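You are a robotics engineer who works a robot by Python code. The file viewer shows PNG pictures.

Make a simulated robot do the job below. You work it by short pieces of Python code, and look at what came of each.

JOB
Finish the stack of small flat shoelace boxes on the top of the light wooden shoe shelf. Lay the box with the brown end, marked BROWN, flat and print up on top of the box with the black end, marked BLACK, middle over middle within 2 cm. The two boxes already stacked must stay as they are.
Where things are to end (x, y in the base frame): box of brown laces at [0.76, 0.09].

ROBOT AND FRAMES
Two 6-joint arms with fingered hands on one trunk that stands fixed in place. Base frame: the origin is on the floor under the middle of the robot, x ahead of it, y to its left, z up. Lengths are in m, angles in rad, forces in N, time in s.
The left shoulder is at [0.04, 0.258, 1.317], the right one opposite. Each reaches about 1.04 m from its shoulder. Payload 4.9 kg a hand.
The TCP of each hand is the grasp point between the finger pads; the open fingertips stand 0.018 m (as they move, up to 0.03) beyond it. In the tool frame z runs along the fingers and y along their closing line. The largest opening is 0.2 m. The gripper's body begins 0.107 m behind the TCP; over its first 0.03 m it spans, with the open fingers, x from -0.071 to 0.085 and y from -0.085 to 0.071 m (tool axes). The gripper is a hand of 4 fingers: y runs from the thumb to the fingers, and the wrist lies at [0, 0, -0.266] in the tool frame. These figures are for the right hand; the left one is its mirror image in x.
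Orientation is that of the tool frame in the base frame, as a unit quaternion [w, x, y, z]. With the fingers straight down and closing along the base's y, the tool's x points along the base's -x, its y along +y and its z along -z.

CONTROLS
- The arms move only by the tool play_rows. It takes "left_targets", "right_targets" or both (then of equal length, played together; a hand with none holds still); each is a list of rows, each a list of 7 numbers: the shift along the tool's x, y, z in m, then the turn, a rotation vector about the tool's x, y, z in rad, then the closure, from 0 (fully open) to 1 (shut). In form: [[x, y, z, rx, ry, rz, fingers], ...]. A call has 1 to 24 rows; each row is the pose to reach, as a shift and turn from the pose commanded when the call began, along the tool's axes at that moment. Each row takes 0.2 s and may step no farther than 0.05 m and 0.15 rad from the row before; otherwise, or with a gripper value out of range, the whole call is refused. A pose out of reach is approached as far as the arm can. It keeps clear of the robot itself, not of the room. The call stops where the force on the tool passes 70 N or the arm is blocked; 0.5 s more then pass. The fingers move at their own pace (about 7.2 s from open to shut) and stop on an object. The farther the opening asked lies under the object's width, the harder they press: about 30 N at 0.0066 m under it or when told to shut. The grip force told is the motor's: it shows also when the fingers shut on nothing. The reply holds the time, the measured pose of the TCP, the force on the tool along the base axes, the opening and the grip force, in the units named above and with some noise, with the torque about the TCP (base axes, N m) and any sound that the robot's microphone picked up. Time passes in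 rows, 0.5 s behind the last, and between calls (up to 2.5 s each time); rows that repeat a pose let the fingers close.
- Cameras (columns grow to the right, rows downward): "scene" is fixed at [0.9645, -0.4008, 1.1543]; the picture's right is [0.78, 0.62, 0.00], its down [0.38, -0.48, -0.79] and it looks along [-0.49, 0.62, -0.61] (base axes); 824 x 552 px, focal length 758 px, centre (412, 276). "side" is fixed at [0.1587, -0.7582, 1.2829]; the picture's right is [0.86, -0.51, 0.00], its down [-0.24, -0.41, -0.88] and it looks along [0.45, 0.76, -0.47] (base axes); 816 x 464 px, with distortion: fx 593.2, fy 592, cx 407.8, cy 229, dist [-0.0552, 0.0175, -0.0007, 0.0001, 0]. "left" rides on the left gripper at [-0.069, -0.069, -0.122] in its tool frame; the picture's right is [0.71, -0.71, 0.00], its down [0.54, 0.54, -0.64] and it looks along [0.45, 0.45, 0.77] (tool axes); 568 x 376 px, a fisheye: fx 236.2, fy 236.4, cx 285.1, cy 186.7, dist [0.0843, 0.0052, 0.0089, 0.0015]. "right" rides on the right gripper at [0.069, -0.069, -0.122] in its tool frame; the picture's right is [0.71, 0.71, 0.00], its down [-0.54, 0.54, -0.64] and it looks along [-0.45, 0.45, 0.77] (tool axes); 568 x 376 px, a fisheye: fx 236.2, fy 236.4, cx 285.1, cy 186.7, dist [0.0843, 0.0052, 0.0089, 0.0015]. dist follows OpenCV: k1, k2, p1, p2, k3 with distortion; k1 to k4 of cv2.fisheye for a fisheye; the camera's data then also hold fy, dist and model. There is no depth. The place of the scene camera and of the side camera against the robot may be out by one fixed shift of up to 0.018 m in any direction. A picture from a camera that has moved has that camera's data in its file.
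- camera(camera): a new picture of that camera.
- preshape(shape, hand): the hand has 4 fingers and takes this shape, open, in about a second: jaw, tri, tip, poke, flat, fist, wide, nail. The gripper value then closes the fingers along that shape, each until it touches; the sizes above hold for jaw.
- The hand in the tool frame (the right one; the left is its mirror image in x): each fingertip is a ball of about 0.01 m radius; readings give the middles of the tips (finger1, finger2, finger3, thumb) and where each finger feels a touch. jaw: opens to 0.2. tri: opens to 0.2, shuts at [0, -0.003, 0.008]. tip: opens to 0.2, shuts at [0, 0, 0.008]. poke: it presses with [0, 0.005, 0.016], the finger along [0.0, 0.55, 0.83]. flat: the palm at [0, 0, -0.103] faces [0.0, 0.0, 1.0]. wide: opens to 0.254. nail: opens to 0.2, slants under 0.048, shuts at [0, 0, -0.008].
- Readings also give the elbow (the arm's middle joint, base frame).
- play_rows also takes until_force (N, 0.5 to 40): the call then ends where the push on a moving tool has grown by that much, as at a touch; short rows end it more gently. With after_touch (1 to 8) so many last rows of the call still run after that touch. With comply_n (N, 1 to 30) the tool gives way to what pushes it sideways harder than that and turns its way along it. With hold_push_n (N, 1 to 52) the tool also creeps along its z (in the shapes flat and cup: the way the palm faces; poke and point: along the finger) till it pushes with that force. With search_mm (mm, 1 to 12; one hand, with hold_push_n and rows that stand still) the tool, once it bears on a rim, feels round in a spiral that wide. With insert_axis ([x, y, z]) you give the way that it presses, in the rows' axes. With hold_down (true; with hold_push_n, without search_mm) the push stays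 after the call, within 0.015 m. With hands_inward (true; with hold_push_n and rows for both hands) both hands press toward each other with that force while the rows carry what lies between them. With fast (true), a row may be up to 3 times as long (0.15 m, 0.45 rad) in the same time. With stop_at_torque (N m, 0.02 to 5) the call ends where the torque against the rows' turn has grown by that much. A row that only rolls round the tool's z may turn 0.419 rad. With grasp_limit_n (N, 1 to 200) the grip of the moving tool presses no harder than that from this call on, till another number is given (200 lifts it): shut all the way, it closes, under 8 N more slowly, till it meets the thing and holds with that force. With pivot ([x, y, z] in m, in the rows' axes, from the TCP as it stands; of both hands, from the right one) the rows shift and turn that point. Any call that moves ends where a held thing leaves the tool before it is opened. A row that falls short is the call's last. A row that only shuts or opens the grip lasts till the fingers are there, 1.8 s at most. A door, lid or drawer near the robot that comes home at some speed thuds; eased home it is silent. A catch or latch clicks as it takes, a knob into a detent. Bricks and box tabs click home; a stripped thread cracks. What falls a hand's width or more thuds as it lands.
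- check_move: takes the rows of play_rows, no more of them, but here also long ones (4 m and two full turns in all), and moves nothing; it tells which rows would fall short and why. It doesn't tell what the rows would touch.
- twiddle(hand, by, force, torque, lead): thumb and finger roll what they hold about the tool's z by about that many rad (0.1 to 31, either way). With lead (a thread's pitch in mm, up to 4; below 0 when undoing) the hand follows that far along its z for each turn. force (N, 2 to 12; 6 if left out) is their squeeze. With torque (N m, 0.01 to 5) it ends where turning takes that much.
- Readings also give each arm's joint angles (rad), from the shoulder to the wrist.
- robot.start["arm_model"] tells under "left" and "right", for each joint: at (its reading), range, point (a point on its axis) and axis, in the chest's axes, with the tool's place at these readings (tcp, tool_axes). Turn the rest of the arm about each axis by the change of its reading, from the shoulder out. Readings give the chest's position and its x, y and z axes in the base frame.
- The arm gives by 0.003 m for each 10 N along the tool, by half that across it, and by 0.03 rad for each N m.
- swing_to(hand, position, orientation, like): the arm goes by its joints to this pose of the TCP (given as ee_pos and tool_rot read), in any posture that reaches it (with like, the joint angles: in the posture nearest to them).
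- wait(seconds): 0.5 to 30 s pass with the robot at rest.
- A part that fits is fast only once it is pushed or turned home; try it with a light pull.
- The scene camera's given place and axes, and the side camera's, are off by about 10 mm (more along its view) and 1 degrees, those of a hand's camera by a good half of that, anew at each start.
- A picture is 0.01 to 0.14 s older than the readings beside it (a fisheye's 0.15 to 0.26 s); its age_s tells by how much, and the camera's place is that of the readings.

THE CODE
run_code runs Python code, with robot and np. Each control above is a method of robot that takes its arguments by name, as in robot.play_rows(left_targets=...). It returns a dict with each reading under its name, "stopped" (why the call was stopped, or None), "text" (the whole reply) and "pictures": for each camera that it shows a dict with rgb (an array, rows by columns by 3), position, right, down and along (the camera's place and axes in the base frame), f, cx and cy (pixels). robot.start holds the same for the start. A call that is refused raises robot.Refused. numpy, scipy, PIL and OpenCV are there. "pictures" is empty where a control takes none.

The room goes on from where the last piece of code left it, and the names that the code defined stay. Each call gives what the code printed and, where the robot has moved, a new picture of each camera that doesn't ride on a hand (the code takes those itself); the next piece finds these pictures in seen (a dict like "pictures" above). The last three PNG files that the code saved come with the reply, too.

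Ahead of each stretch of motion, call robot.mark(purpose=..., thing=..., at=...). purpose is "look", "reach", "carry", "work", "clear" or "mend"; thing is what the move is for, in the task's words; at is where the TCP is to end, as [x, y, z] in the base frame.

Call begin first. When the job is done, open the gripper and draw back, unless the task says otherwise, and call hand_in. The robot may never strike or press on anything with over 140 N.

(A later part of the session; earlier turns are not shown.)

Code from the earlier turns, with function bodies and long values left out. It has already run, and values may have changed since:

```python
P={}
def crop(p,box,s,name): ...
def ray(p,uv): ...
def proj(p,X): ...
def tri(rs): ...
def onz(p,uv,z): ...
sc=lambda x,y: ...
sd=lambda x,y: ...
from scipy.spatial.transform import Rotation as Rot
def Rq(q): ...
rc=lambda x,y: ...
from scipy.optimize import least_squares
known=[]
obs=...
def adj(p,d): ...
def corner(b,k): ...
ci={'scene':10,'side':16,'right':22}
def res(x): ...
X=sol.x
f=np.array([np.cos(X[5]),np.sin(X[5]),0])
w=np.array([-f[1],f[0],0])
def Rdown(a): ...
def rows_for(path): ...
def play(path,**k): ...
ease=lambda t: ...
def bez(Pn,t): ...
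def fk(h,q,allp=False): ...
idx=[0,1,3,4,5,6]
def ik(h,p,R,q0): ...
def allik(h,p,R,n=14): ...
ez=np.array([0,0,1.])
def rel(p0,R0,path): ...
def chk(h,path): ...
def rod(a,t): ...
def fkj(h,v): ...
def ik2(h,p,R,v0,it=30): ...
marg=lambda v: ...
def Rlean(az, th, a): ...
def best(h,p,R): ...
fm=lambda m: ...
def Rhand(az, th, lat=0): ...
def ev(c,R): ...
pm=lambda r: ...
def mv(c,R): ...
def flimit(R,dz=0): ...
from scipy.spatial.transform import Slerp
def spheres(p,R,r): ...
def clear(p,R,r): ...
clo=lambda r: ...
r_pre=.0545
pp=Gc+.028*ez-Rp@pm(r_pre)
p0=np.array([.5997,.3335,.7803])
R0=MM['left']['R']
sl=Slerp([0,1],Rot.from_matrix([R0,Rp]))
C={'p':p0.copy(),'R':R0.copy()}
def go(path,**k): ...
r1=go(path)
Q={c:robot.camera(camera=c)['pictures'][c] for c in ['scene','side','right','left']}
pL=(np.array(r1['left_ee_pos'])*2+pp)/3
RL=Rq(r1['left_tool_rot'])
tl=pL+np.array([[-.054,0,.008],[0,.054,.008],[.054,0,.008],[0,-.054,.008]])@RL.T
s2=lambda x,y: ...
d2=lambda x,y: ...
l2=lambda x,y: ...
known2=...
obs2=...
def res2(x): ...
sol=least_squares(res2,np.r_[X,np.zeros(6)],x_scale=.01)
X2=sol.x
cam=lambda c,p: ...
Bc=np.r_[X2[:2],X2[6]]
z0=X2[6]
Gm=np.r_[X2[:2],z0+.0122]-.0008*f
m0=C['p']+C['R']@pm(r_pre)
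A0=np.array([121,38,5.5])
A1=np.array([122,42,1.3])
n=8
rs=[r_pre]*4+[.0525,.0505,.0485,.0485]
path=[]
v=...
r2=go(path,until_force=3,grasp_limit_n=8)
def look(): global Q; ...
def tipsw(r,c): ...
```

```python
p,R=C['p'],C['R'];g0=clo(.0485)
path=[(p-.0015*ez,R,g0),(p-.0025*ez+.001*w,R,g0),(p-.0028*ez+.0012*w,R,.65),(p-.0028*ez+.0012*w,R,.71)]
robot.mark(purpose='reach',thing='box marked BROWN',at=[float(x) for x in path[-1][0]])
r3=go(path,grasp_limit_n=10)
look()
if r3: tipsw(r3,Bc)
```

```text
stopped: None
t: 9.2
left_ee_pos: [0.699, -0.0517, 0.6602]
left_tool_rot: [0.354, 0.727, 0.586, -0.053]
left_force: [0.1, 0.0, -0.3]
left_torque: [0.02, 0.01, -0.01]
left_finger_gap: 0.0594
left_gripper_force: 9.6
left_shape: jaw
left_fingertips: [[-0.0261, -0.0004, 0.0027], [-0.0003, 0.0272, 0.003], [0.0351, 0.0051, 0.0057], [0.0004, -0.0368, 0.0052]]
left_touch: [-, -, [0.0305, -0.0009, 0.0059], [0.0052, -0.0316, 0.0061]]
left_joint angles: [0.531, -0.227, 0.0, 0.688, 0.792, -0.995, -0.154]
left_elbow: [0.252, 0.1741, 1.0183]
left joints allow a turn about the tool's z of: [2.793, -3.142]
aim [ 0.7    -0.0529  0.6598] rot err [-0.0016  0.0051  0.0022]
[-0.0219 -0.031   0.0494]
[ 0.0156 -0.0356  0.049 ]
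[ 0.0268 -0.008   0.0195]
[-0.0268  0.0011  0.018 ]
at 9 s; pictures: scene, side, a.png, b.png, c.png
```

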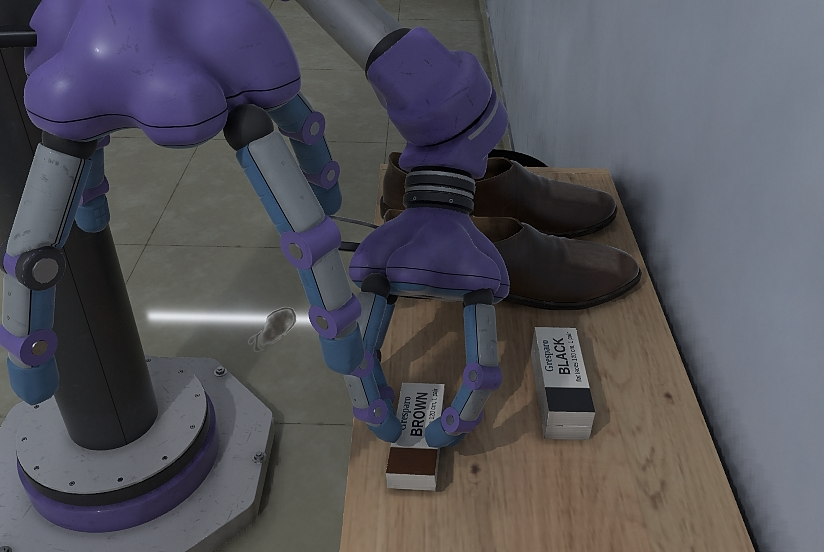

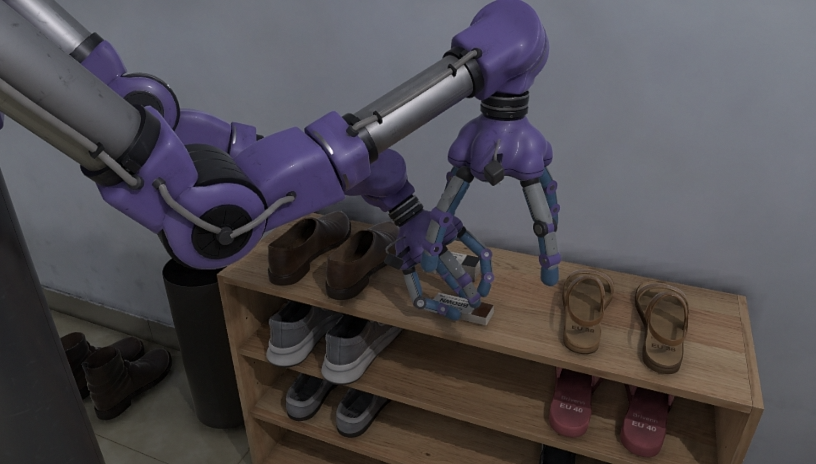

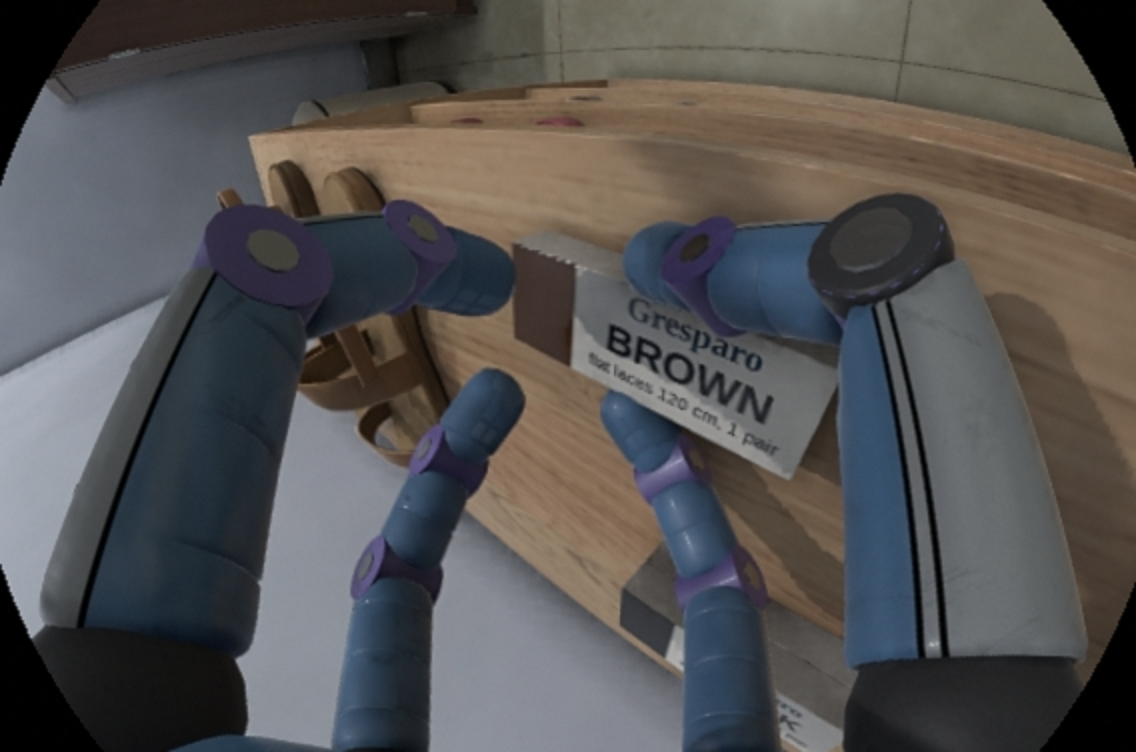

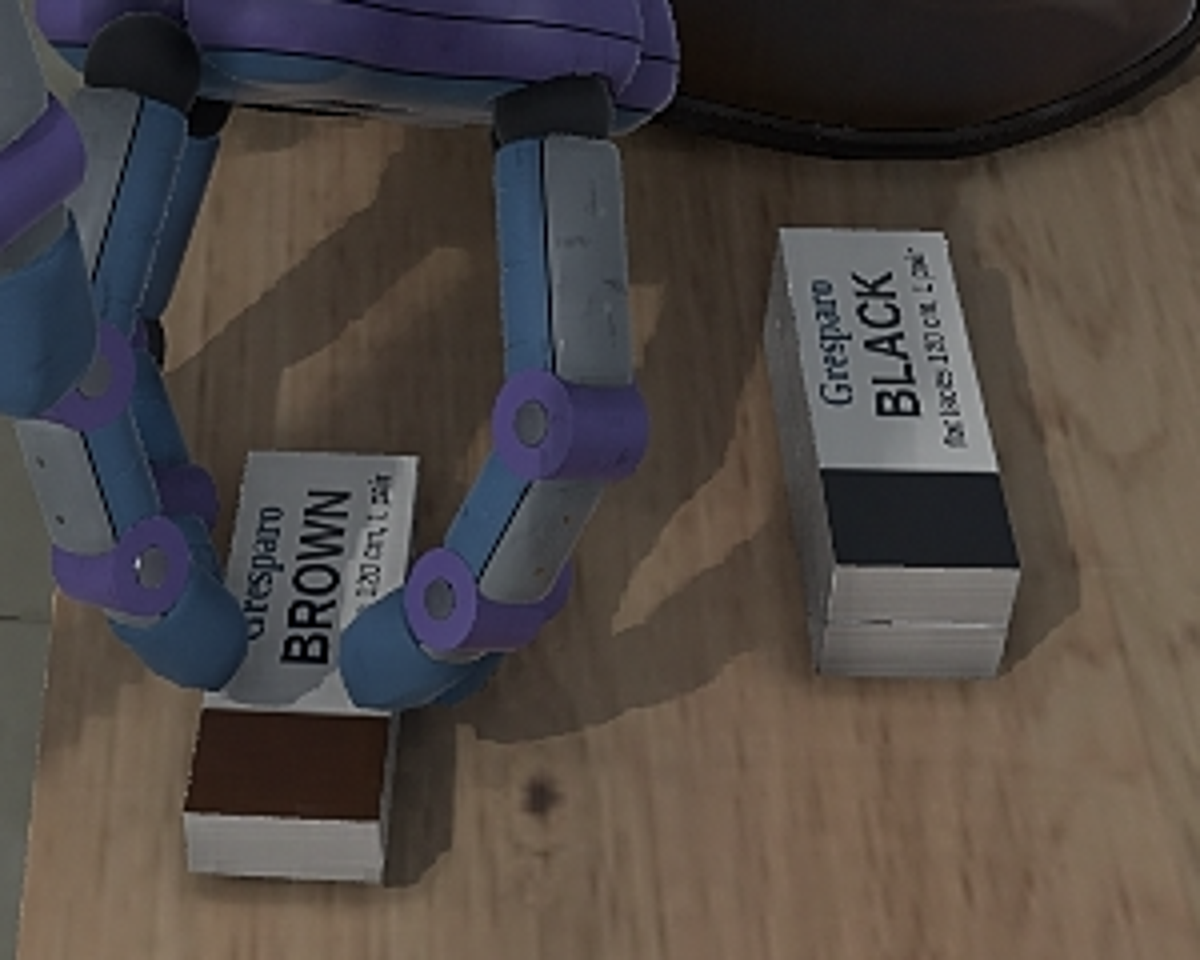

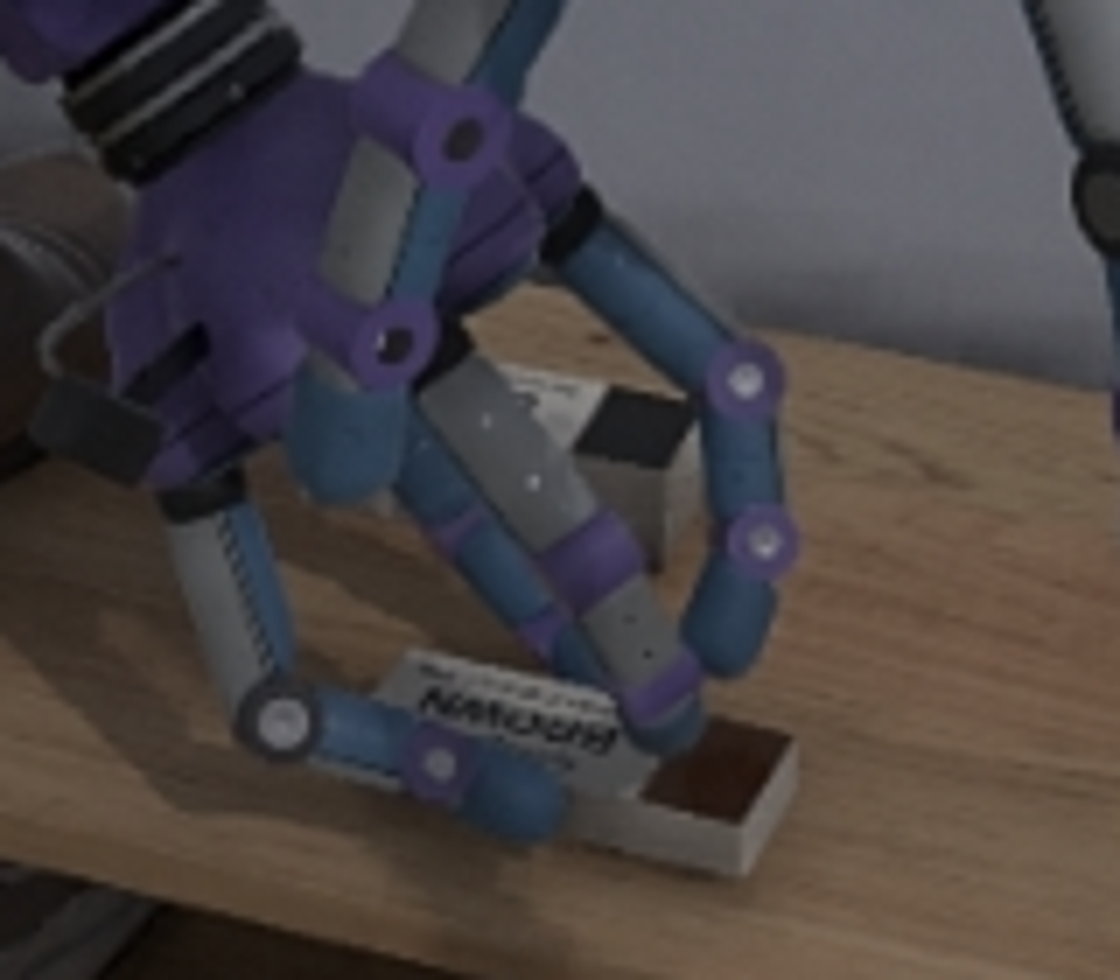

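```python
L_,W_,H_=X2[7:10]
s3=lambda x,y:np.array((340+x/4-.5,270+y/4-.5))
def loc(k): return np.array([(1 if k[1]=='f' else -1)*W_/2,(1 if k[0]=='w' else -1)*L_/2,-H_/2 if k.endswith('bot') else H_/2])
Rb0=rod(ez,X2[5])
def fitbox(ob,c0):
    def rf(x):
        Rb=Rb0@Rot.from_rotvec(x[3:]).as_matrix()
        return np.concatenate([(proj(cam(c,Q[c]),x[:3]+Rb@loc(k))[0]-uv)/(1.2 if c=='left' else .5) for c,k,uv in ob])
    s=least_squares(rf,np.r_[c0,0,0,0],x_scale=.01)
    print('centre',s.x[:3],'pitch,roll,yaw deg',np.degrees(s.x[3:]),'chi2',2*s.cost,len(s.fun))
    Rb=Rb0@Rot.from_rotvec(s.x[3:]).as_matrix()
    print('bottom corners over shelf',[round((s.x[:3]+Rb@loc(k+'_bot'))[2]-z0,4) for k in['cn','cf','wn','wf']])
    return s.x[:3],Rb
ob=[('scene','wn',s3(248,451)),('scene','wf',s3(418,457)),('scene','cn',s3(184,812)),('scene','cf',s3(380,821)),('scene','cn_bot',s3(189,873)),('scene','cf_bot',s3(383,883)),
('side','wf',d2(413,648)),('side','cf',d2(795,735)),('side','cn',d2(743,822)),('side','cn_bot',d2(743,878)),
('left','cn',l2(513,242)),('left','cf',l2(514,336)),('left','wf',l2(790,479))]
cb,Rb=fitbox(ob,Bc+.012*ez)
for t in [[0.0305,-0.0009,0.0059],[0.0052,-0.0316,0.0061]]: print('touch in box',Rb.T@(np.array(r3['left_ee_pos'])+Rq(r3['left_tool_rot'])@t-cb))
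cin=C['R'].T@(cb-C['p']);Rin=C['R'].T@Rb
Tb=np.r_[X2[3:5],z0+2.5*H_]
Rt=Rb0@Rin.T;pt=Tb-Rt@cin
print(pt,-Rt[:,2]@f,-Rt[:,2]@w,ik2('left',pt,Rt,v),clear(pt,Rt,.04))
```

```text
centre [ 0.6916 -0.0397  0.6336] pitch,roll,yaw deg [-3.853  -3.059  -4.7441] chi2 19.539426059570864 26
bottom corners over shelf [np.float64(0.006), np.float64(0.0082), np.float64(-0.0011), np.float64(0.0011)]
touch in box [ 0.0206 -0.0021  0.0055]
touch in box [-0.019   0.0009  0.0063]
[0.7701 0.0767 0.6896] 0.06713114783433803 0.6192144803931998 (array([ 0.8035, -0.0527,  0.3684,  0.9621, -1.045 , -0.1645]), np.float64(1.2279519643779121e-05)) {'shoes': 0.039, 'wall': 0.033, 'stack': -0.002, 'brown': 0.068, 'right': 0.135}
at 9 s; pictures: none, as the robot has not moved
```

```python
pa,Ra=C['p'].copy(),C['R'].copy();pe=pt+.016*ez
sl=Slerp([0,1],Rot.from_matrix([Ra,Rt]));n=16;path=[]
v=np.array(r3['left_joint angles'])[idx]
for i in range(1,n+1):
    s=ease(i/n);p=bez([pa,pa+.04*ez+.02*f,pe+.022*ez-.025*f-.01*w,pe],s);R=sl(s).as_matrix()
    path.append((p,R,.71));v,e=ik2('left',p,R,v);c=p+R@cin
    print(i,round(marg(v),3),round(v[2],2),np.array([(c-Tb)@f,(c-Tb)@w,(c-Tb)[2]]),clear(p,R,.038))
robot.mark(purpose='carry',thing='box marked BROWN',at=[float(x) for x in pt])
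r4=go(path)
look()
```

```text
1 0.005 0.68 [-0.1311 -0.062  -0.0298] {'shoes': 0.058, 'wall': 0.163, 'stack': 0.036, 'brown': -0.007, 'right': 0.045}
2 0.005 0.7 [-0.1292 -0.0618 -0.0264] {'shoes': 0.06, 'wall': 0.161, 'stack': 0.034, 'brown': -0.006, 'right': 0.043}
3 0.007 0.72 [-0.1254 -0.0609 -0.021 ] {'shoes': 0.062, 'wall': 0.157, 'stack': 0.032, 'brown': -0.004, 'right': 0.04}
4 0.013 0.74 [-0.1192 -0.0588 -0.0141] {'shoes': 0.064, 'wall': 0.151, 'stack': 0.03, 'brown': 0.002, 'right': 0.039}
5 0.024 0.76 [-0.1101 -0.0552 -0.0063] {'shoes': 0.066, 'wall': 0.142, 'stack': 0.028, 'brown': 0.01, 'right': 0.041}
6 0.041 0.77 [-0.0981 -0.0498  0.0018] {'shoes': 0.067, 'wall': 0.13, 'stack': 0.025, 'brown': 0.019, 'right': 0.047}
7 0.064 0.78 [-0.0836 -0.0428  0.0094] {'shoes': 0.069, 'wall': 0.116, 'stack': 0.018, 'brown': 0.026, 'right': 0.058}
8 0.092 0.77 [-0.0677 -0.0347  0.0157] {'shoes': 0.069, 'wall': 0.1, 'stack': 0.016, 'brown': 0.035, 'right': 0.074}
9 0.122 0.75 [-0.0516 -0.0264  0.0203] {'shoes': 0.068, 'wall': 0.084, 'stack': 0.017, 'brown': 0.045, 'right': 0.084}
10 0.151 0.72 [-0.0368 -0.0186  0.0229] {'shoes': 0.066, 'wall': 0.07, 'stack': 0.019, 'brown': 0.054, 'right': 0.096}
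11 0.177 0.68 [-0.0241 -0.012   0.0234] {'shoes': 0.063, 'wall': 0.057, 'stack': 0.019, 'brown': 0.063, 'right': 0.106}
12 0.198 0.64 [-0.0143 -0.0069  0.0224] {'shoes': 0.058, 'wall': 0.047, 'stack': 0.018, 'brown': 0.07, 'right': 0.116}
13 0.214 0.6 [-0.0074 -0.0035  0.0204] {'shoes': 0.055, 'wall': 0.04, 'stack': 0.016, 'brown': 0.074, 'right': 0.122}
14 0.225 0.56 [-0.003  -0.0014  0.0183] {'shoes': 0.052, 'wall': 0.036, 'stack': 0.014, 'brown': 0.076, 'right': 0.127}
15 0.231 0.54 [-0.0007 -0.0003  0.0166] {'shoes': 0.051, 'wall': 0.034, 'stack': 0.013, 'brown': 0.077, 'right': 0.129}
16 0.234 0.53 [-0.    -0.     0.016] {'shoes': 0.05, 'wall': 0.033, 'stack': 0.012, 'brown': 0.078, 'right': 0.13}
stopped: None
t: 12.9
left_ee_pos: [0.7695, 0.0776, 0.7054]
left_tool_rot: [0.325, 0.706, 0.626, -0.061]
left_force: [-0.6, 0.4, -0.1]
left_torque: [0.01, -0.02, -0.04]
left_finger_gap: 0.0586
left_gripper_force: 1.3
left_shape: jaw
left_fingertips: [[-0.0359, 0.0002, 0.007], [0.0008, 0.0361, 0.0067], [0.0388, 0.0008, 0.0078], [-0.0008, -0.0391, 0.0084]]
left_touch: [-, -, [0.033, -0.0054, 0.0092], [0.0062, -0.0343, 0.0076]]
left_joint angles: [0.738, -0.052, 0.0, 0.529, 0.949, -1.138, -0.07]
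left_elbow: [0.3167, 0.2369, 1.0645]
left joints allow a turn about the tool's z of: [2.793, -2.967]
aim [0.7701 0.0767 0.7056] rot err [-0.0009 -0.002  -0.0063]
at 13 s; pictures: scene, side, a.png, b.png, c.png
```

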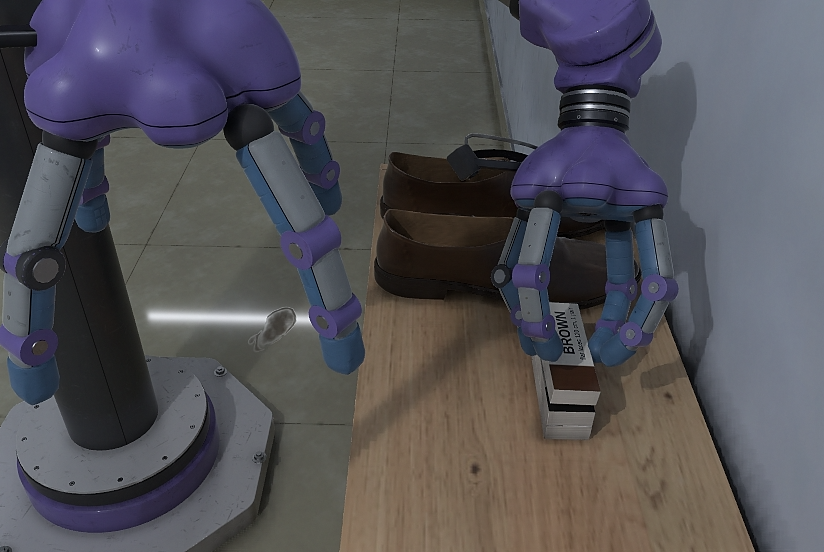

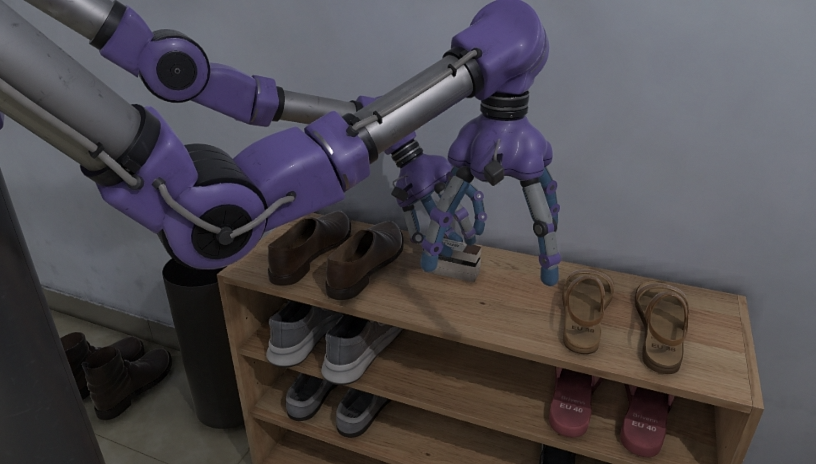

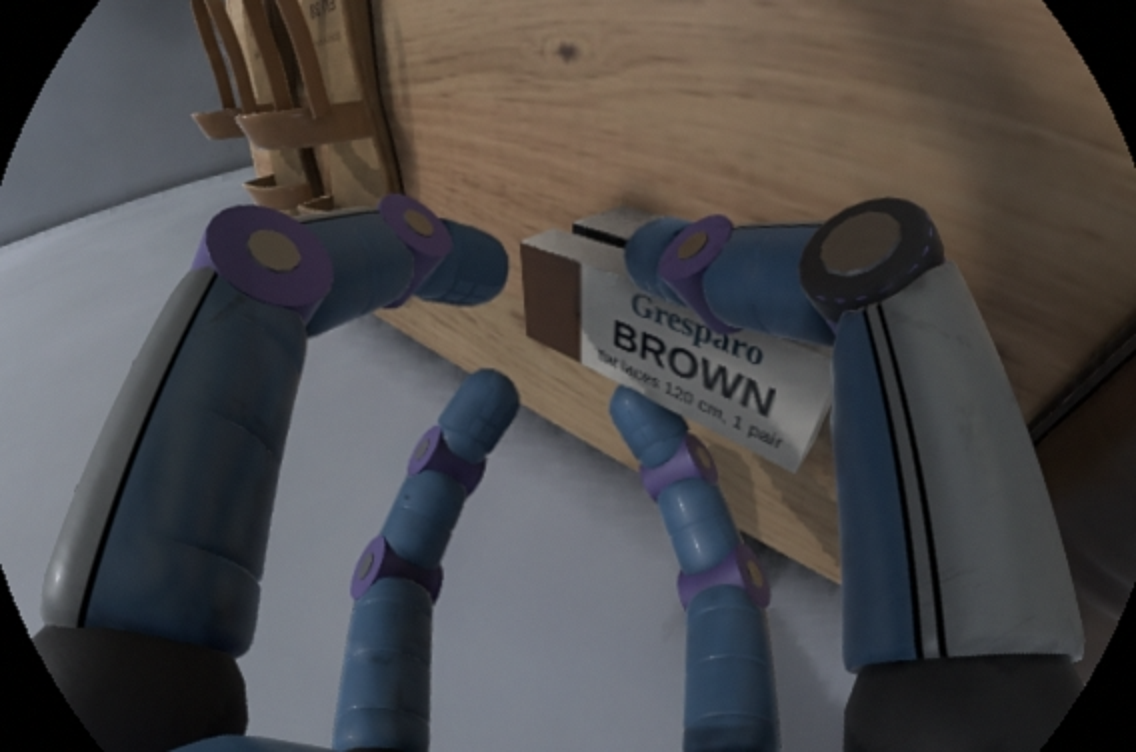

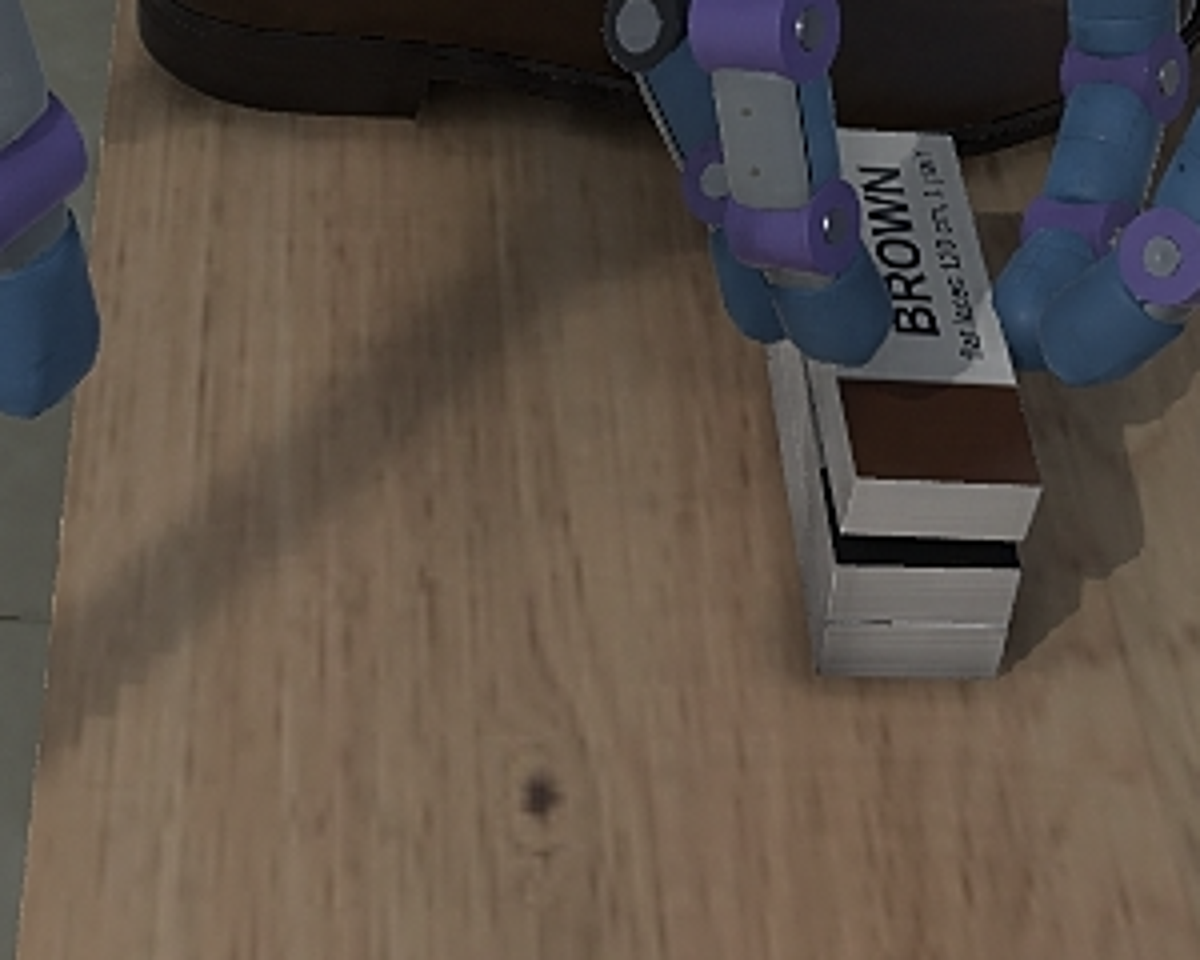

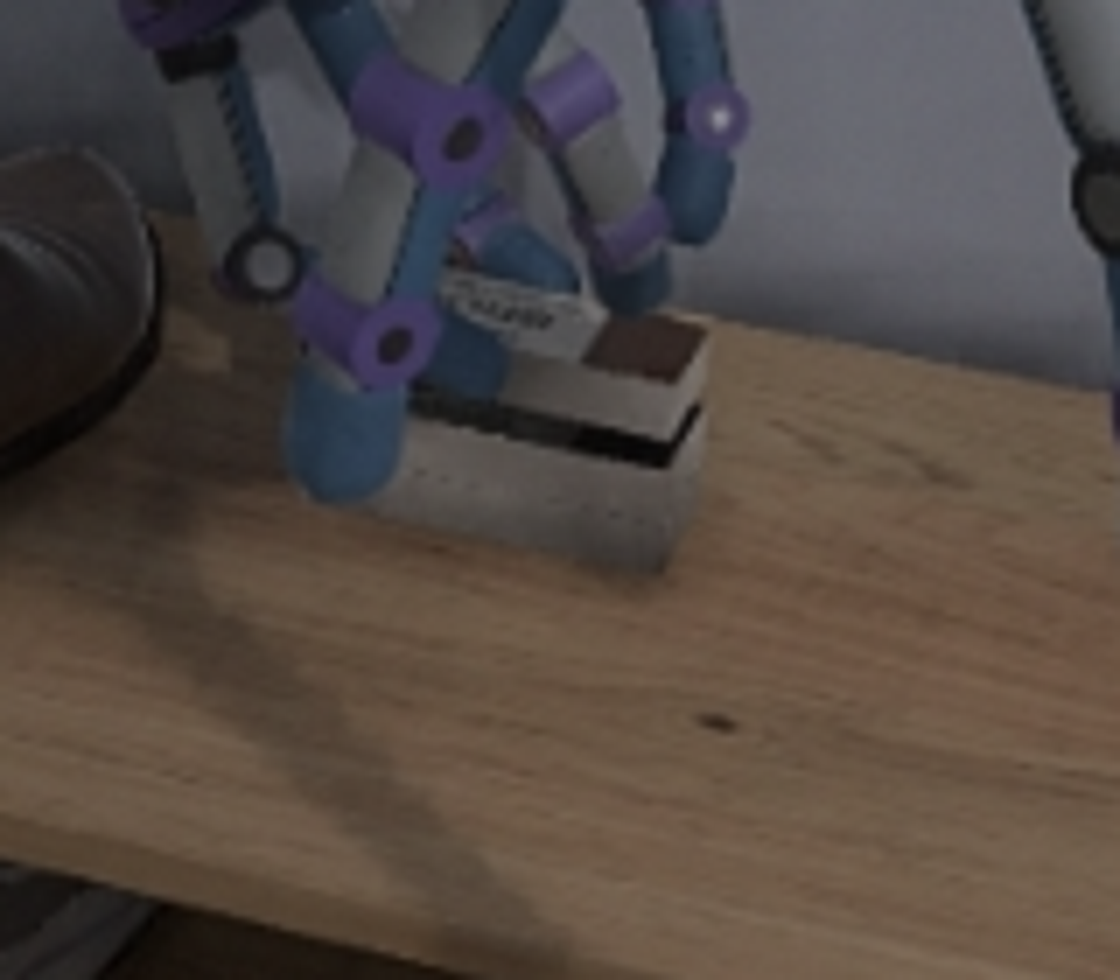

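```python
ob=[('scene','wf',s3(950,135)),('scene','cn',s3(855,478)),('scene','cf',s3(1040,486)),('scene','cn_bot',s3(840,534)),('scene','cf_bot',s3(1025,541)),
('side','cf',d2(709,324)),('side','cn',d2(675,386)),('side','cn_bot',d2(671,443)),
('left','cn',l2(520,241)),('left','cf',l2(526,335)),('left','wf',l2(795,472))]
cb,Rb=fitbox(ob,Tb+.01*ez)
print((cb-Tb)@f,(cb-Tb)@w,(cb-Tb)[2])
cin=C['R'].T@(cb-C['p']);Rin=C['R'].T@Rb
Rt=Rb0@Rin.T;pt=Tb-.001*ez-Rt@cin
print(pt-C['p'],ik2('left',pt,Rt,v),clear(pt,Rt,.05))
if np.linalg.norm(pt-C['p'])<.018 and clear(pt,Rt,.05)['wall']>.015:
    pa,Ra=C['p'].copy(),C['R'].copy();sl=Slerp([0,1],Rot.from_matrix([Ra,Rt]));n=6
    path=[(bez([pa,pt+.005*ez,pt],ease(i/n)),sl(ease(min(1,i/(n-1)))).as_matrix(),.71) for i in range(1,n+1)]
    robot.mark(purpose='carry',thing='box marked BROWN',at=[float(x) for x in pt])
    r5=go(path,until_force=2.5)
    look()
```

```text
centre [0.7573 0.0889 0.6759] pitch,roll,yaw deg [2.7553 3.1575 1.6589] chi2 12.223666084390509 22
bottom corners over shelf [np.float64(0.0443), np.float64(0.0421), np.float64(0.0496), np.float64(0.0475)]
-0.001326569535163735 0.00016085737173935906 0.011347281809764742
[-0.0014  0.0005 -0.0114] (array([ 0.7074, -0.0488,  0.5316,  0.9819, -1.0681, -0.1967]), np.float64(2.048694009785152e-05)) {'shoes': 0.039, 'wall': 0.041, 'stack': 0.005, 'brown': 0.066, 'right': 0.14}
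stopped: None
t: 14.6
left_ee_pos: [0.7691, 0.077, 0.6937]
left_tool_rot: [0.347, 0.714, 0.607, -0.042]
left_force: [0.2, 0.3, 1.9]
left_torque: [-0.01, 0.01, 0.05]
left_finger_gap: 0.0583
left_gripper_force: 1.7
left_shape: jaw
left_fingertips: [[-0.0359, 0.0002, 0.007], [0.0008, 0.0361, 0.0067], [0.0386, 0.0021, 0.0079], [-0.0005, -0.0384, 0.0078]]
left_touch: [-, -, [0.0322, -0.004, 0.0077], [0.0054, -0.0336, 0.0065]]
left_joint angles: [0.712, -0.047, 0.0, 0.525, 0.986, -1.07, -0.199]
left_elbow: [0.3081, 0.2402, 1.0583]
left joints allow a turn about the tool's z of: [2.793, -3.142]
aim [0.7687 0.0772 0.6941] rot err [-0.0002  0.0033  0.0008]
at 15 s; pictures: scene, side, a.png, b.png, c.png
```

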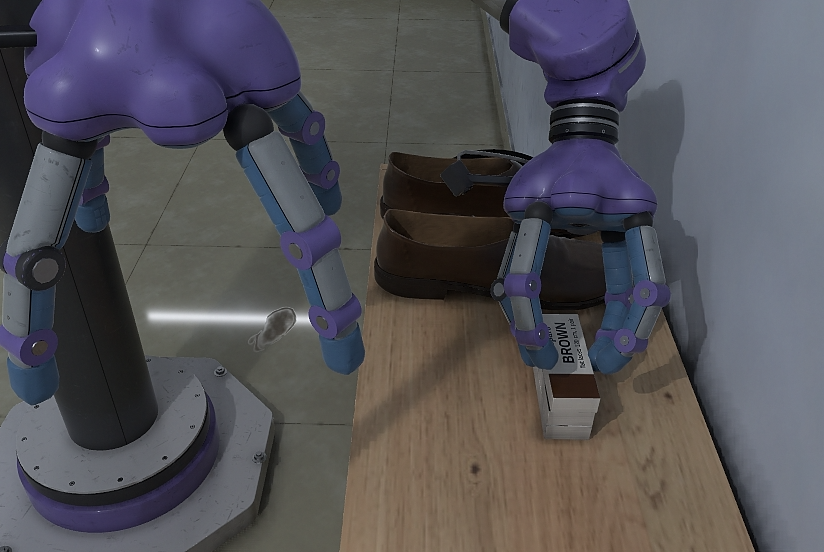

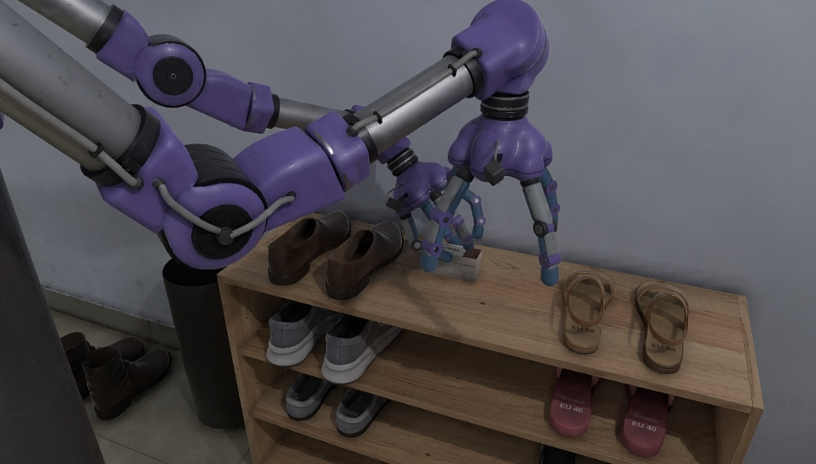

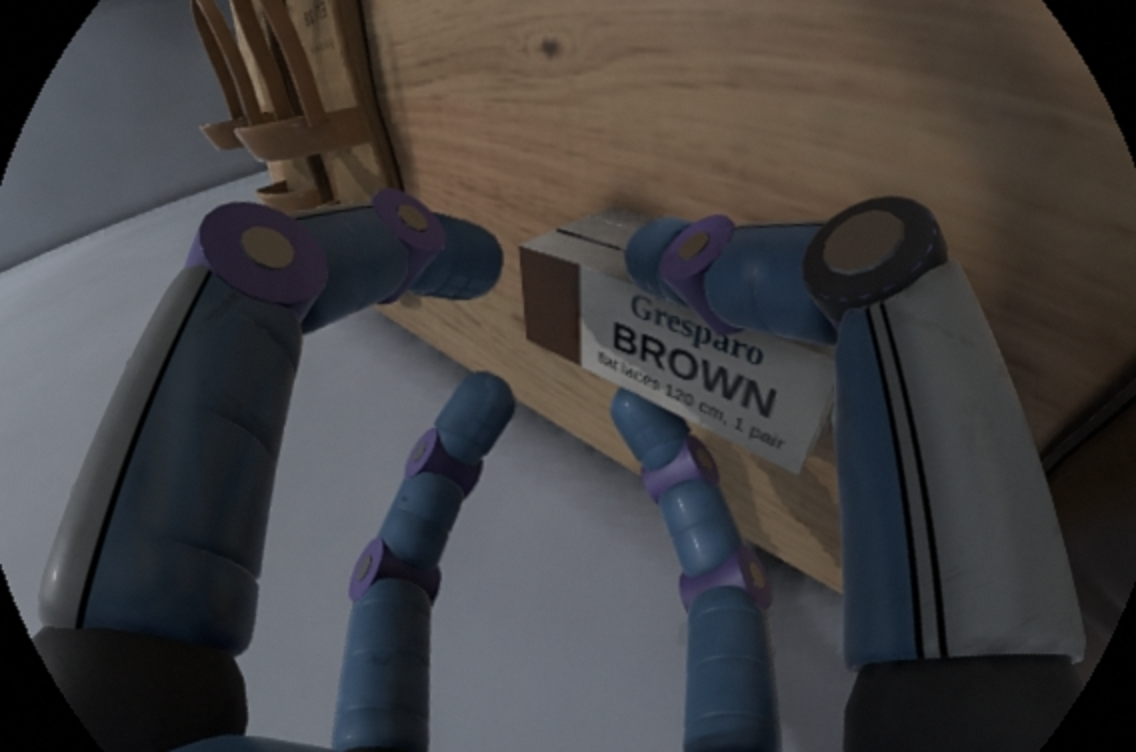

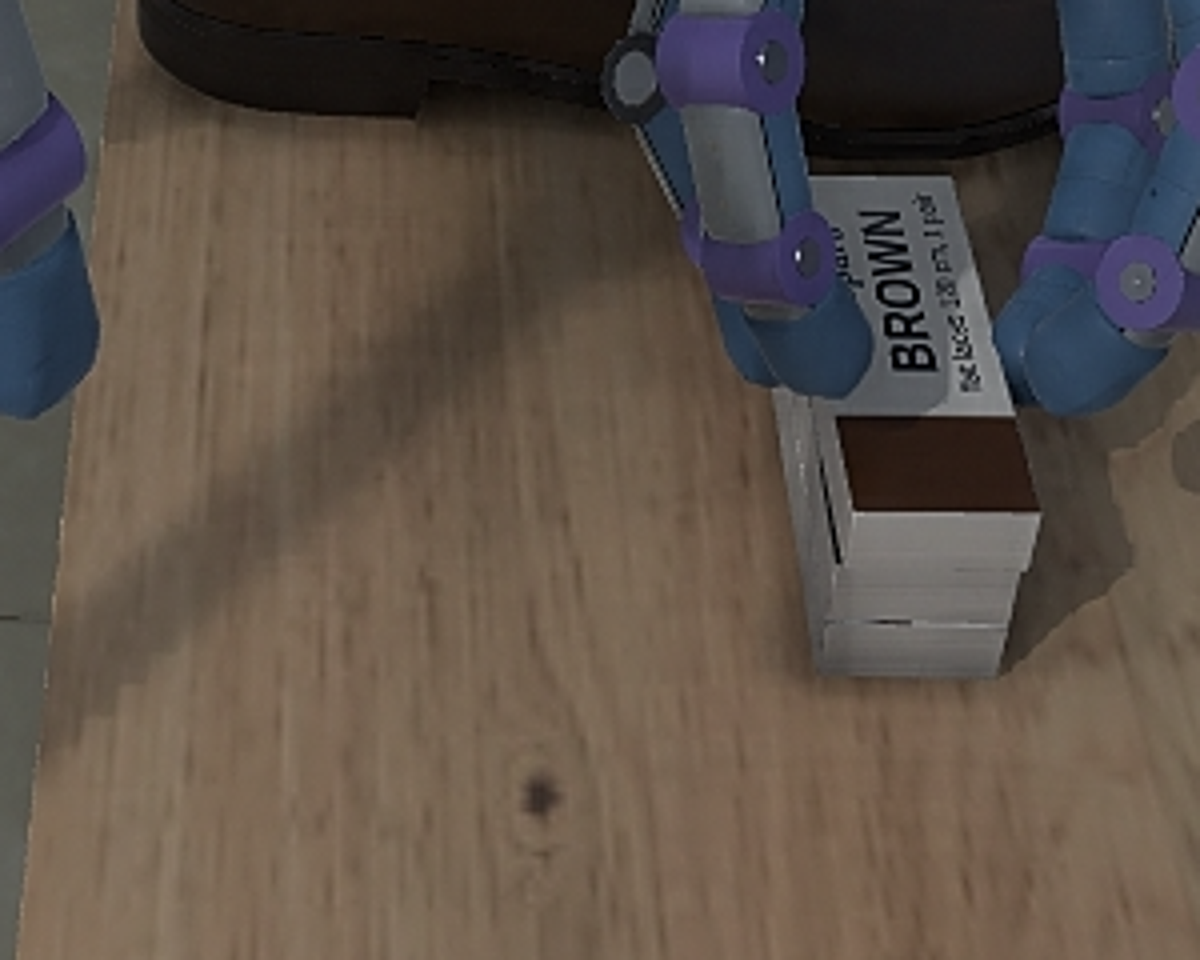

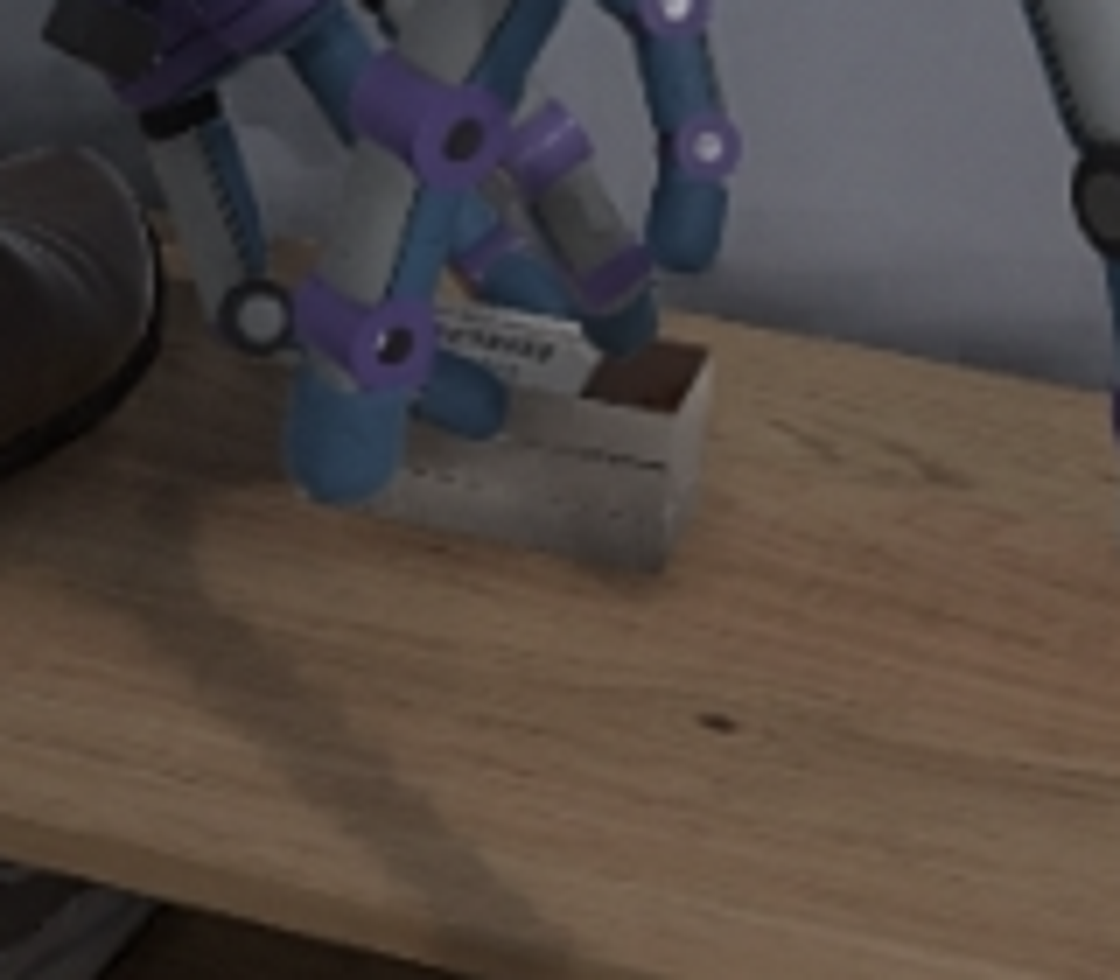

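```python
pa,Ra=C['p'].copy(),C['R'].copy();pe=pa+.15*ez+.08*w-.015*f;n=12
path=[(pa,Ra,.56)]+[(bez([pa,pa+.10*ez,pe],ease(i/n)),Ra,.56 if i<4 else .45) for i in range(1,n+1)]
for p,R,g in path[::2]: print(clear(p,R,.055 if g>.5 else .065))
robot.mark(purpose='clear',thing='box marked BROWN',at=[float(x) for x in pe])
r6=go(path)
look()
```

```text
{'shoes': 0.039, 'wall': 0.041, 'stack': 0.008, 'brown': 0.064, 'right': 0.139}
{'shoes': 0.044, 'wall': 0.041, 'stack': 0.014, 'brown': 0.071, 'right': 0.133}
{'shoes': 0.052, 'wall': 0.041, 'stack': 0.041, 'brown': 0.084, 'right': 0.119}
{'shoes': 0.074, 'wall': 0.044, 'stack': 0.078, 'brown': 0.118, 'right': 0.116}
{'shoes': 0.084, 'wall': 0.049, 'stack': 0.111, 'brown': 0.154, 'right': 0.117}
{'shoes': 0.095, 'wall': 0.054, 'stack': 0.134, 'brown': 0.181, 'right': 0.125}
{'shoes': 0.097, 'wall': 0.056, 'stack': 0.143, 'brown': 0.191, 'right': 0.129}
stopped: None
t: 18.4
left_ee_pos: [0.7072, 0.1301, 0.845]
left_tool_rot: [0.349, 0.713, 0.607, -0.041]
left_force: [-0.8, 0.1, 0.2]
left_torque: [0.04, -0.04, 0.02]
left_finger_gap: 0.1097
left_gripper_force: 0.1
left_shape: jaw
left_fingertips: [[-0.0636, 0.0, 0.0079], [-0.0001, 0.0648, 0.0082], [0.0642, -0.0006, 0.008], [-0.0007, -0.0648, 0.0077]]
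left_joint angles: [0.401, 0.038, 0.0, 1.4, 1.129, -1.665, 0.351]
left_elbow: [0.2138, 0.2739, 0.9867]
left joints allow a turn about the tool's z of: [3.316, -2.618]
aim [0.7082 0.1316 0.8441] rot err [-0.0025 -0.0005  0.0028]
at 18 s; pictures: scene, side, a.png, b.png, c.png
```

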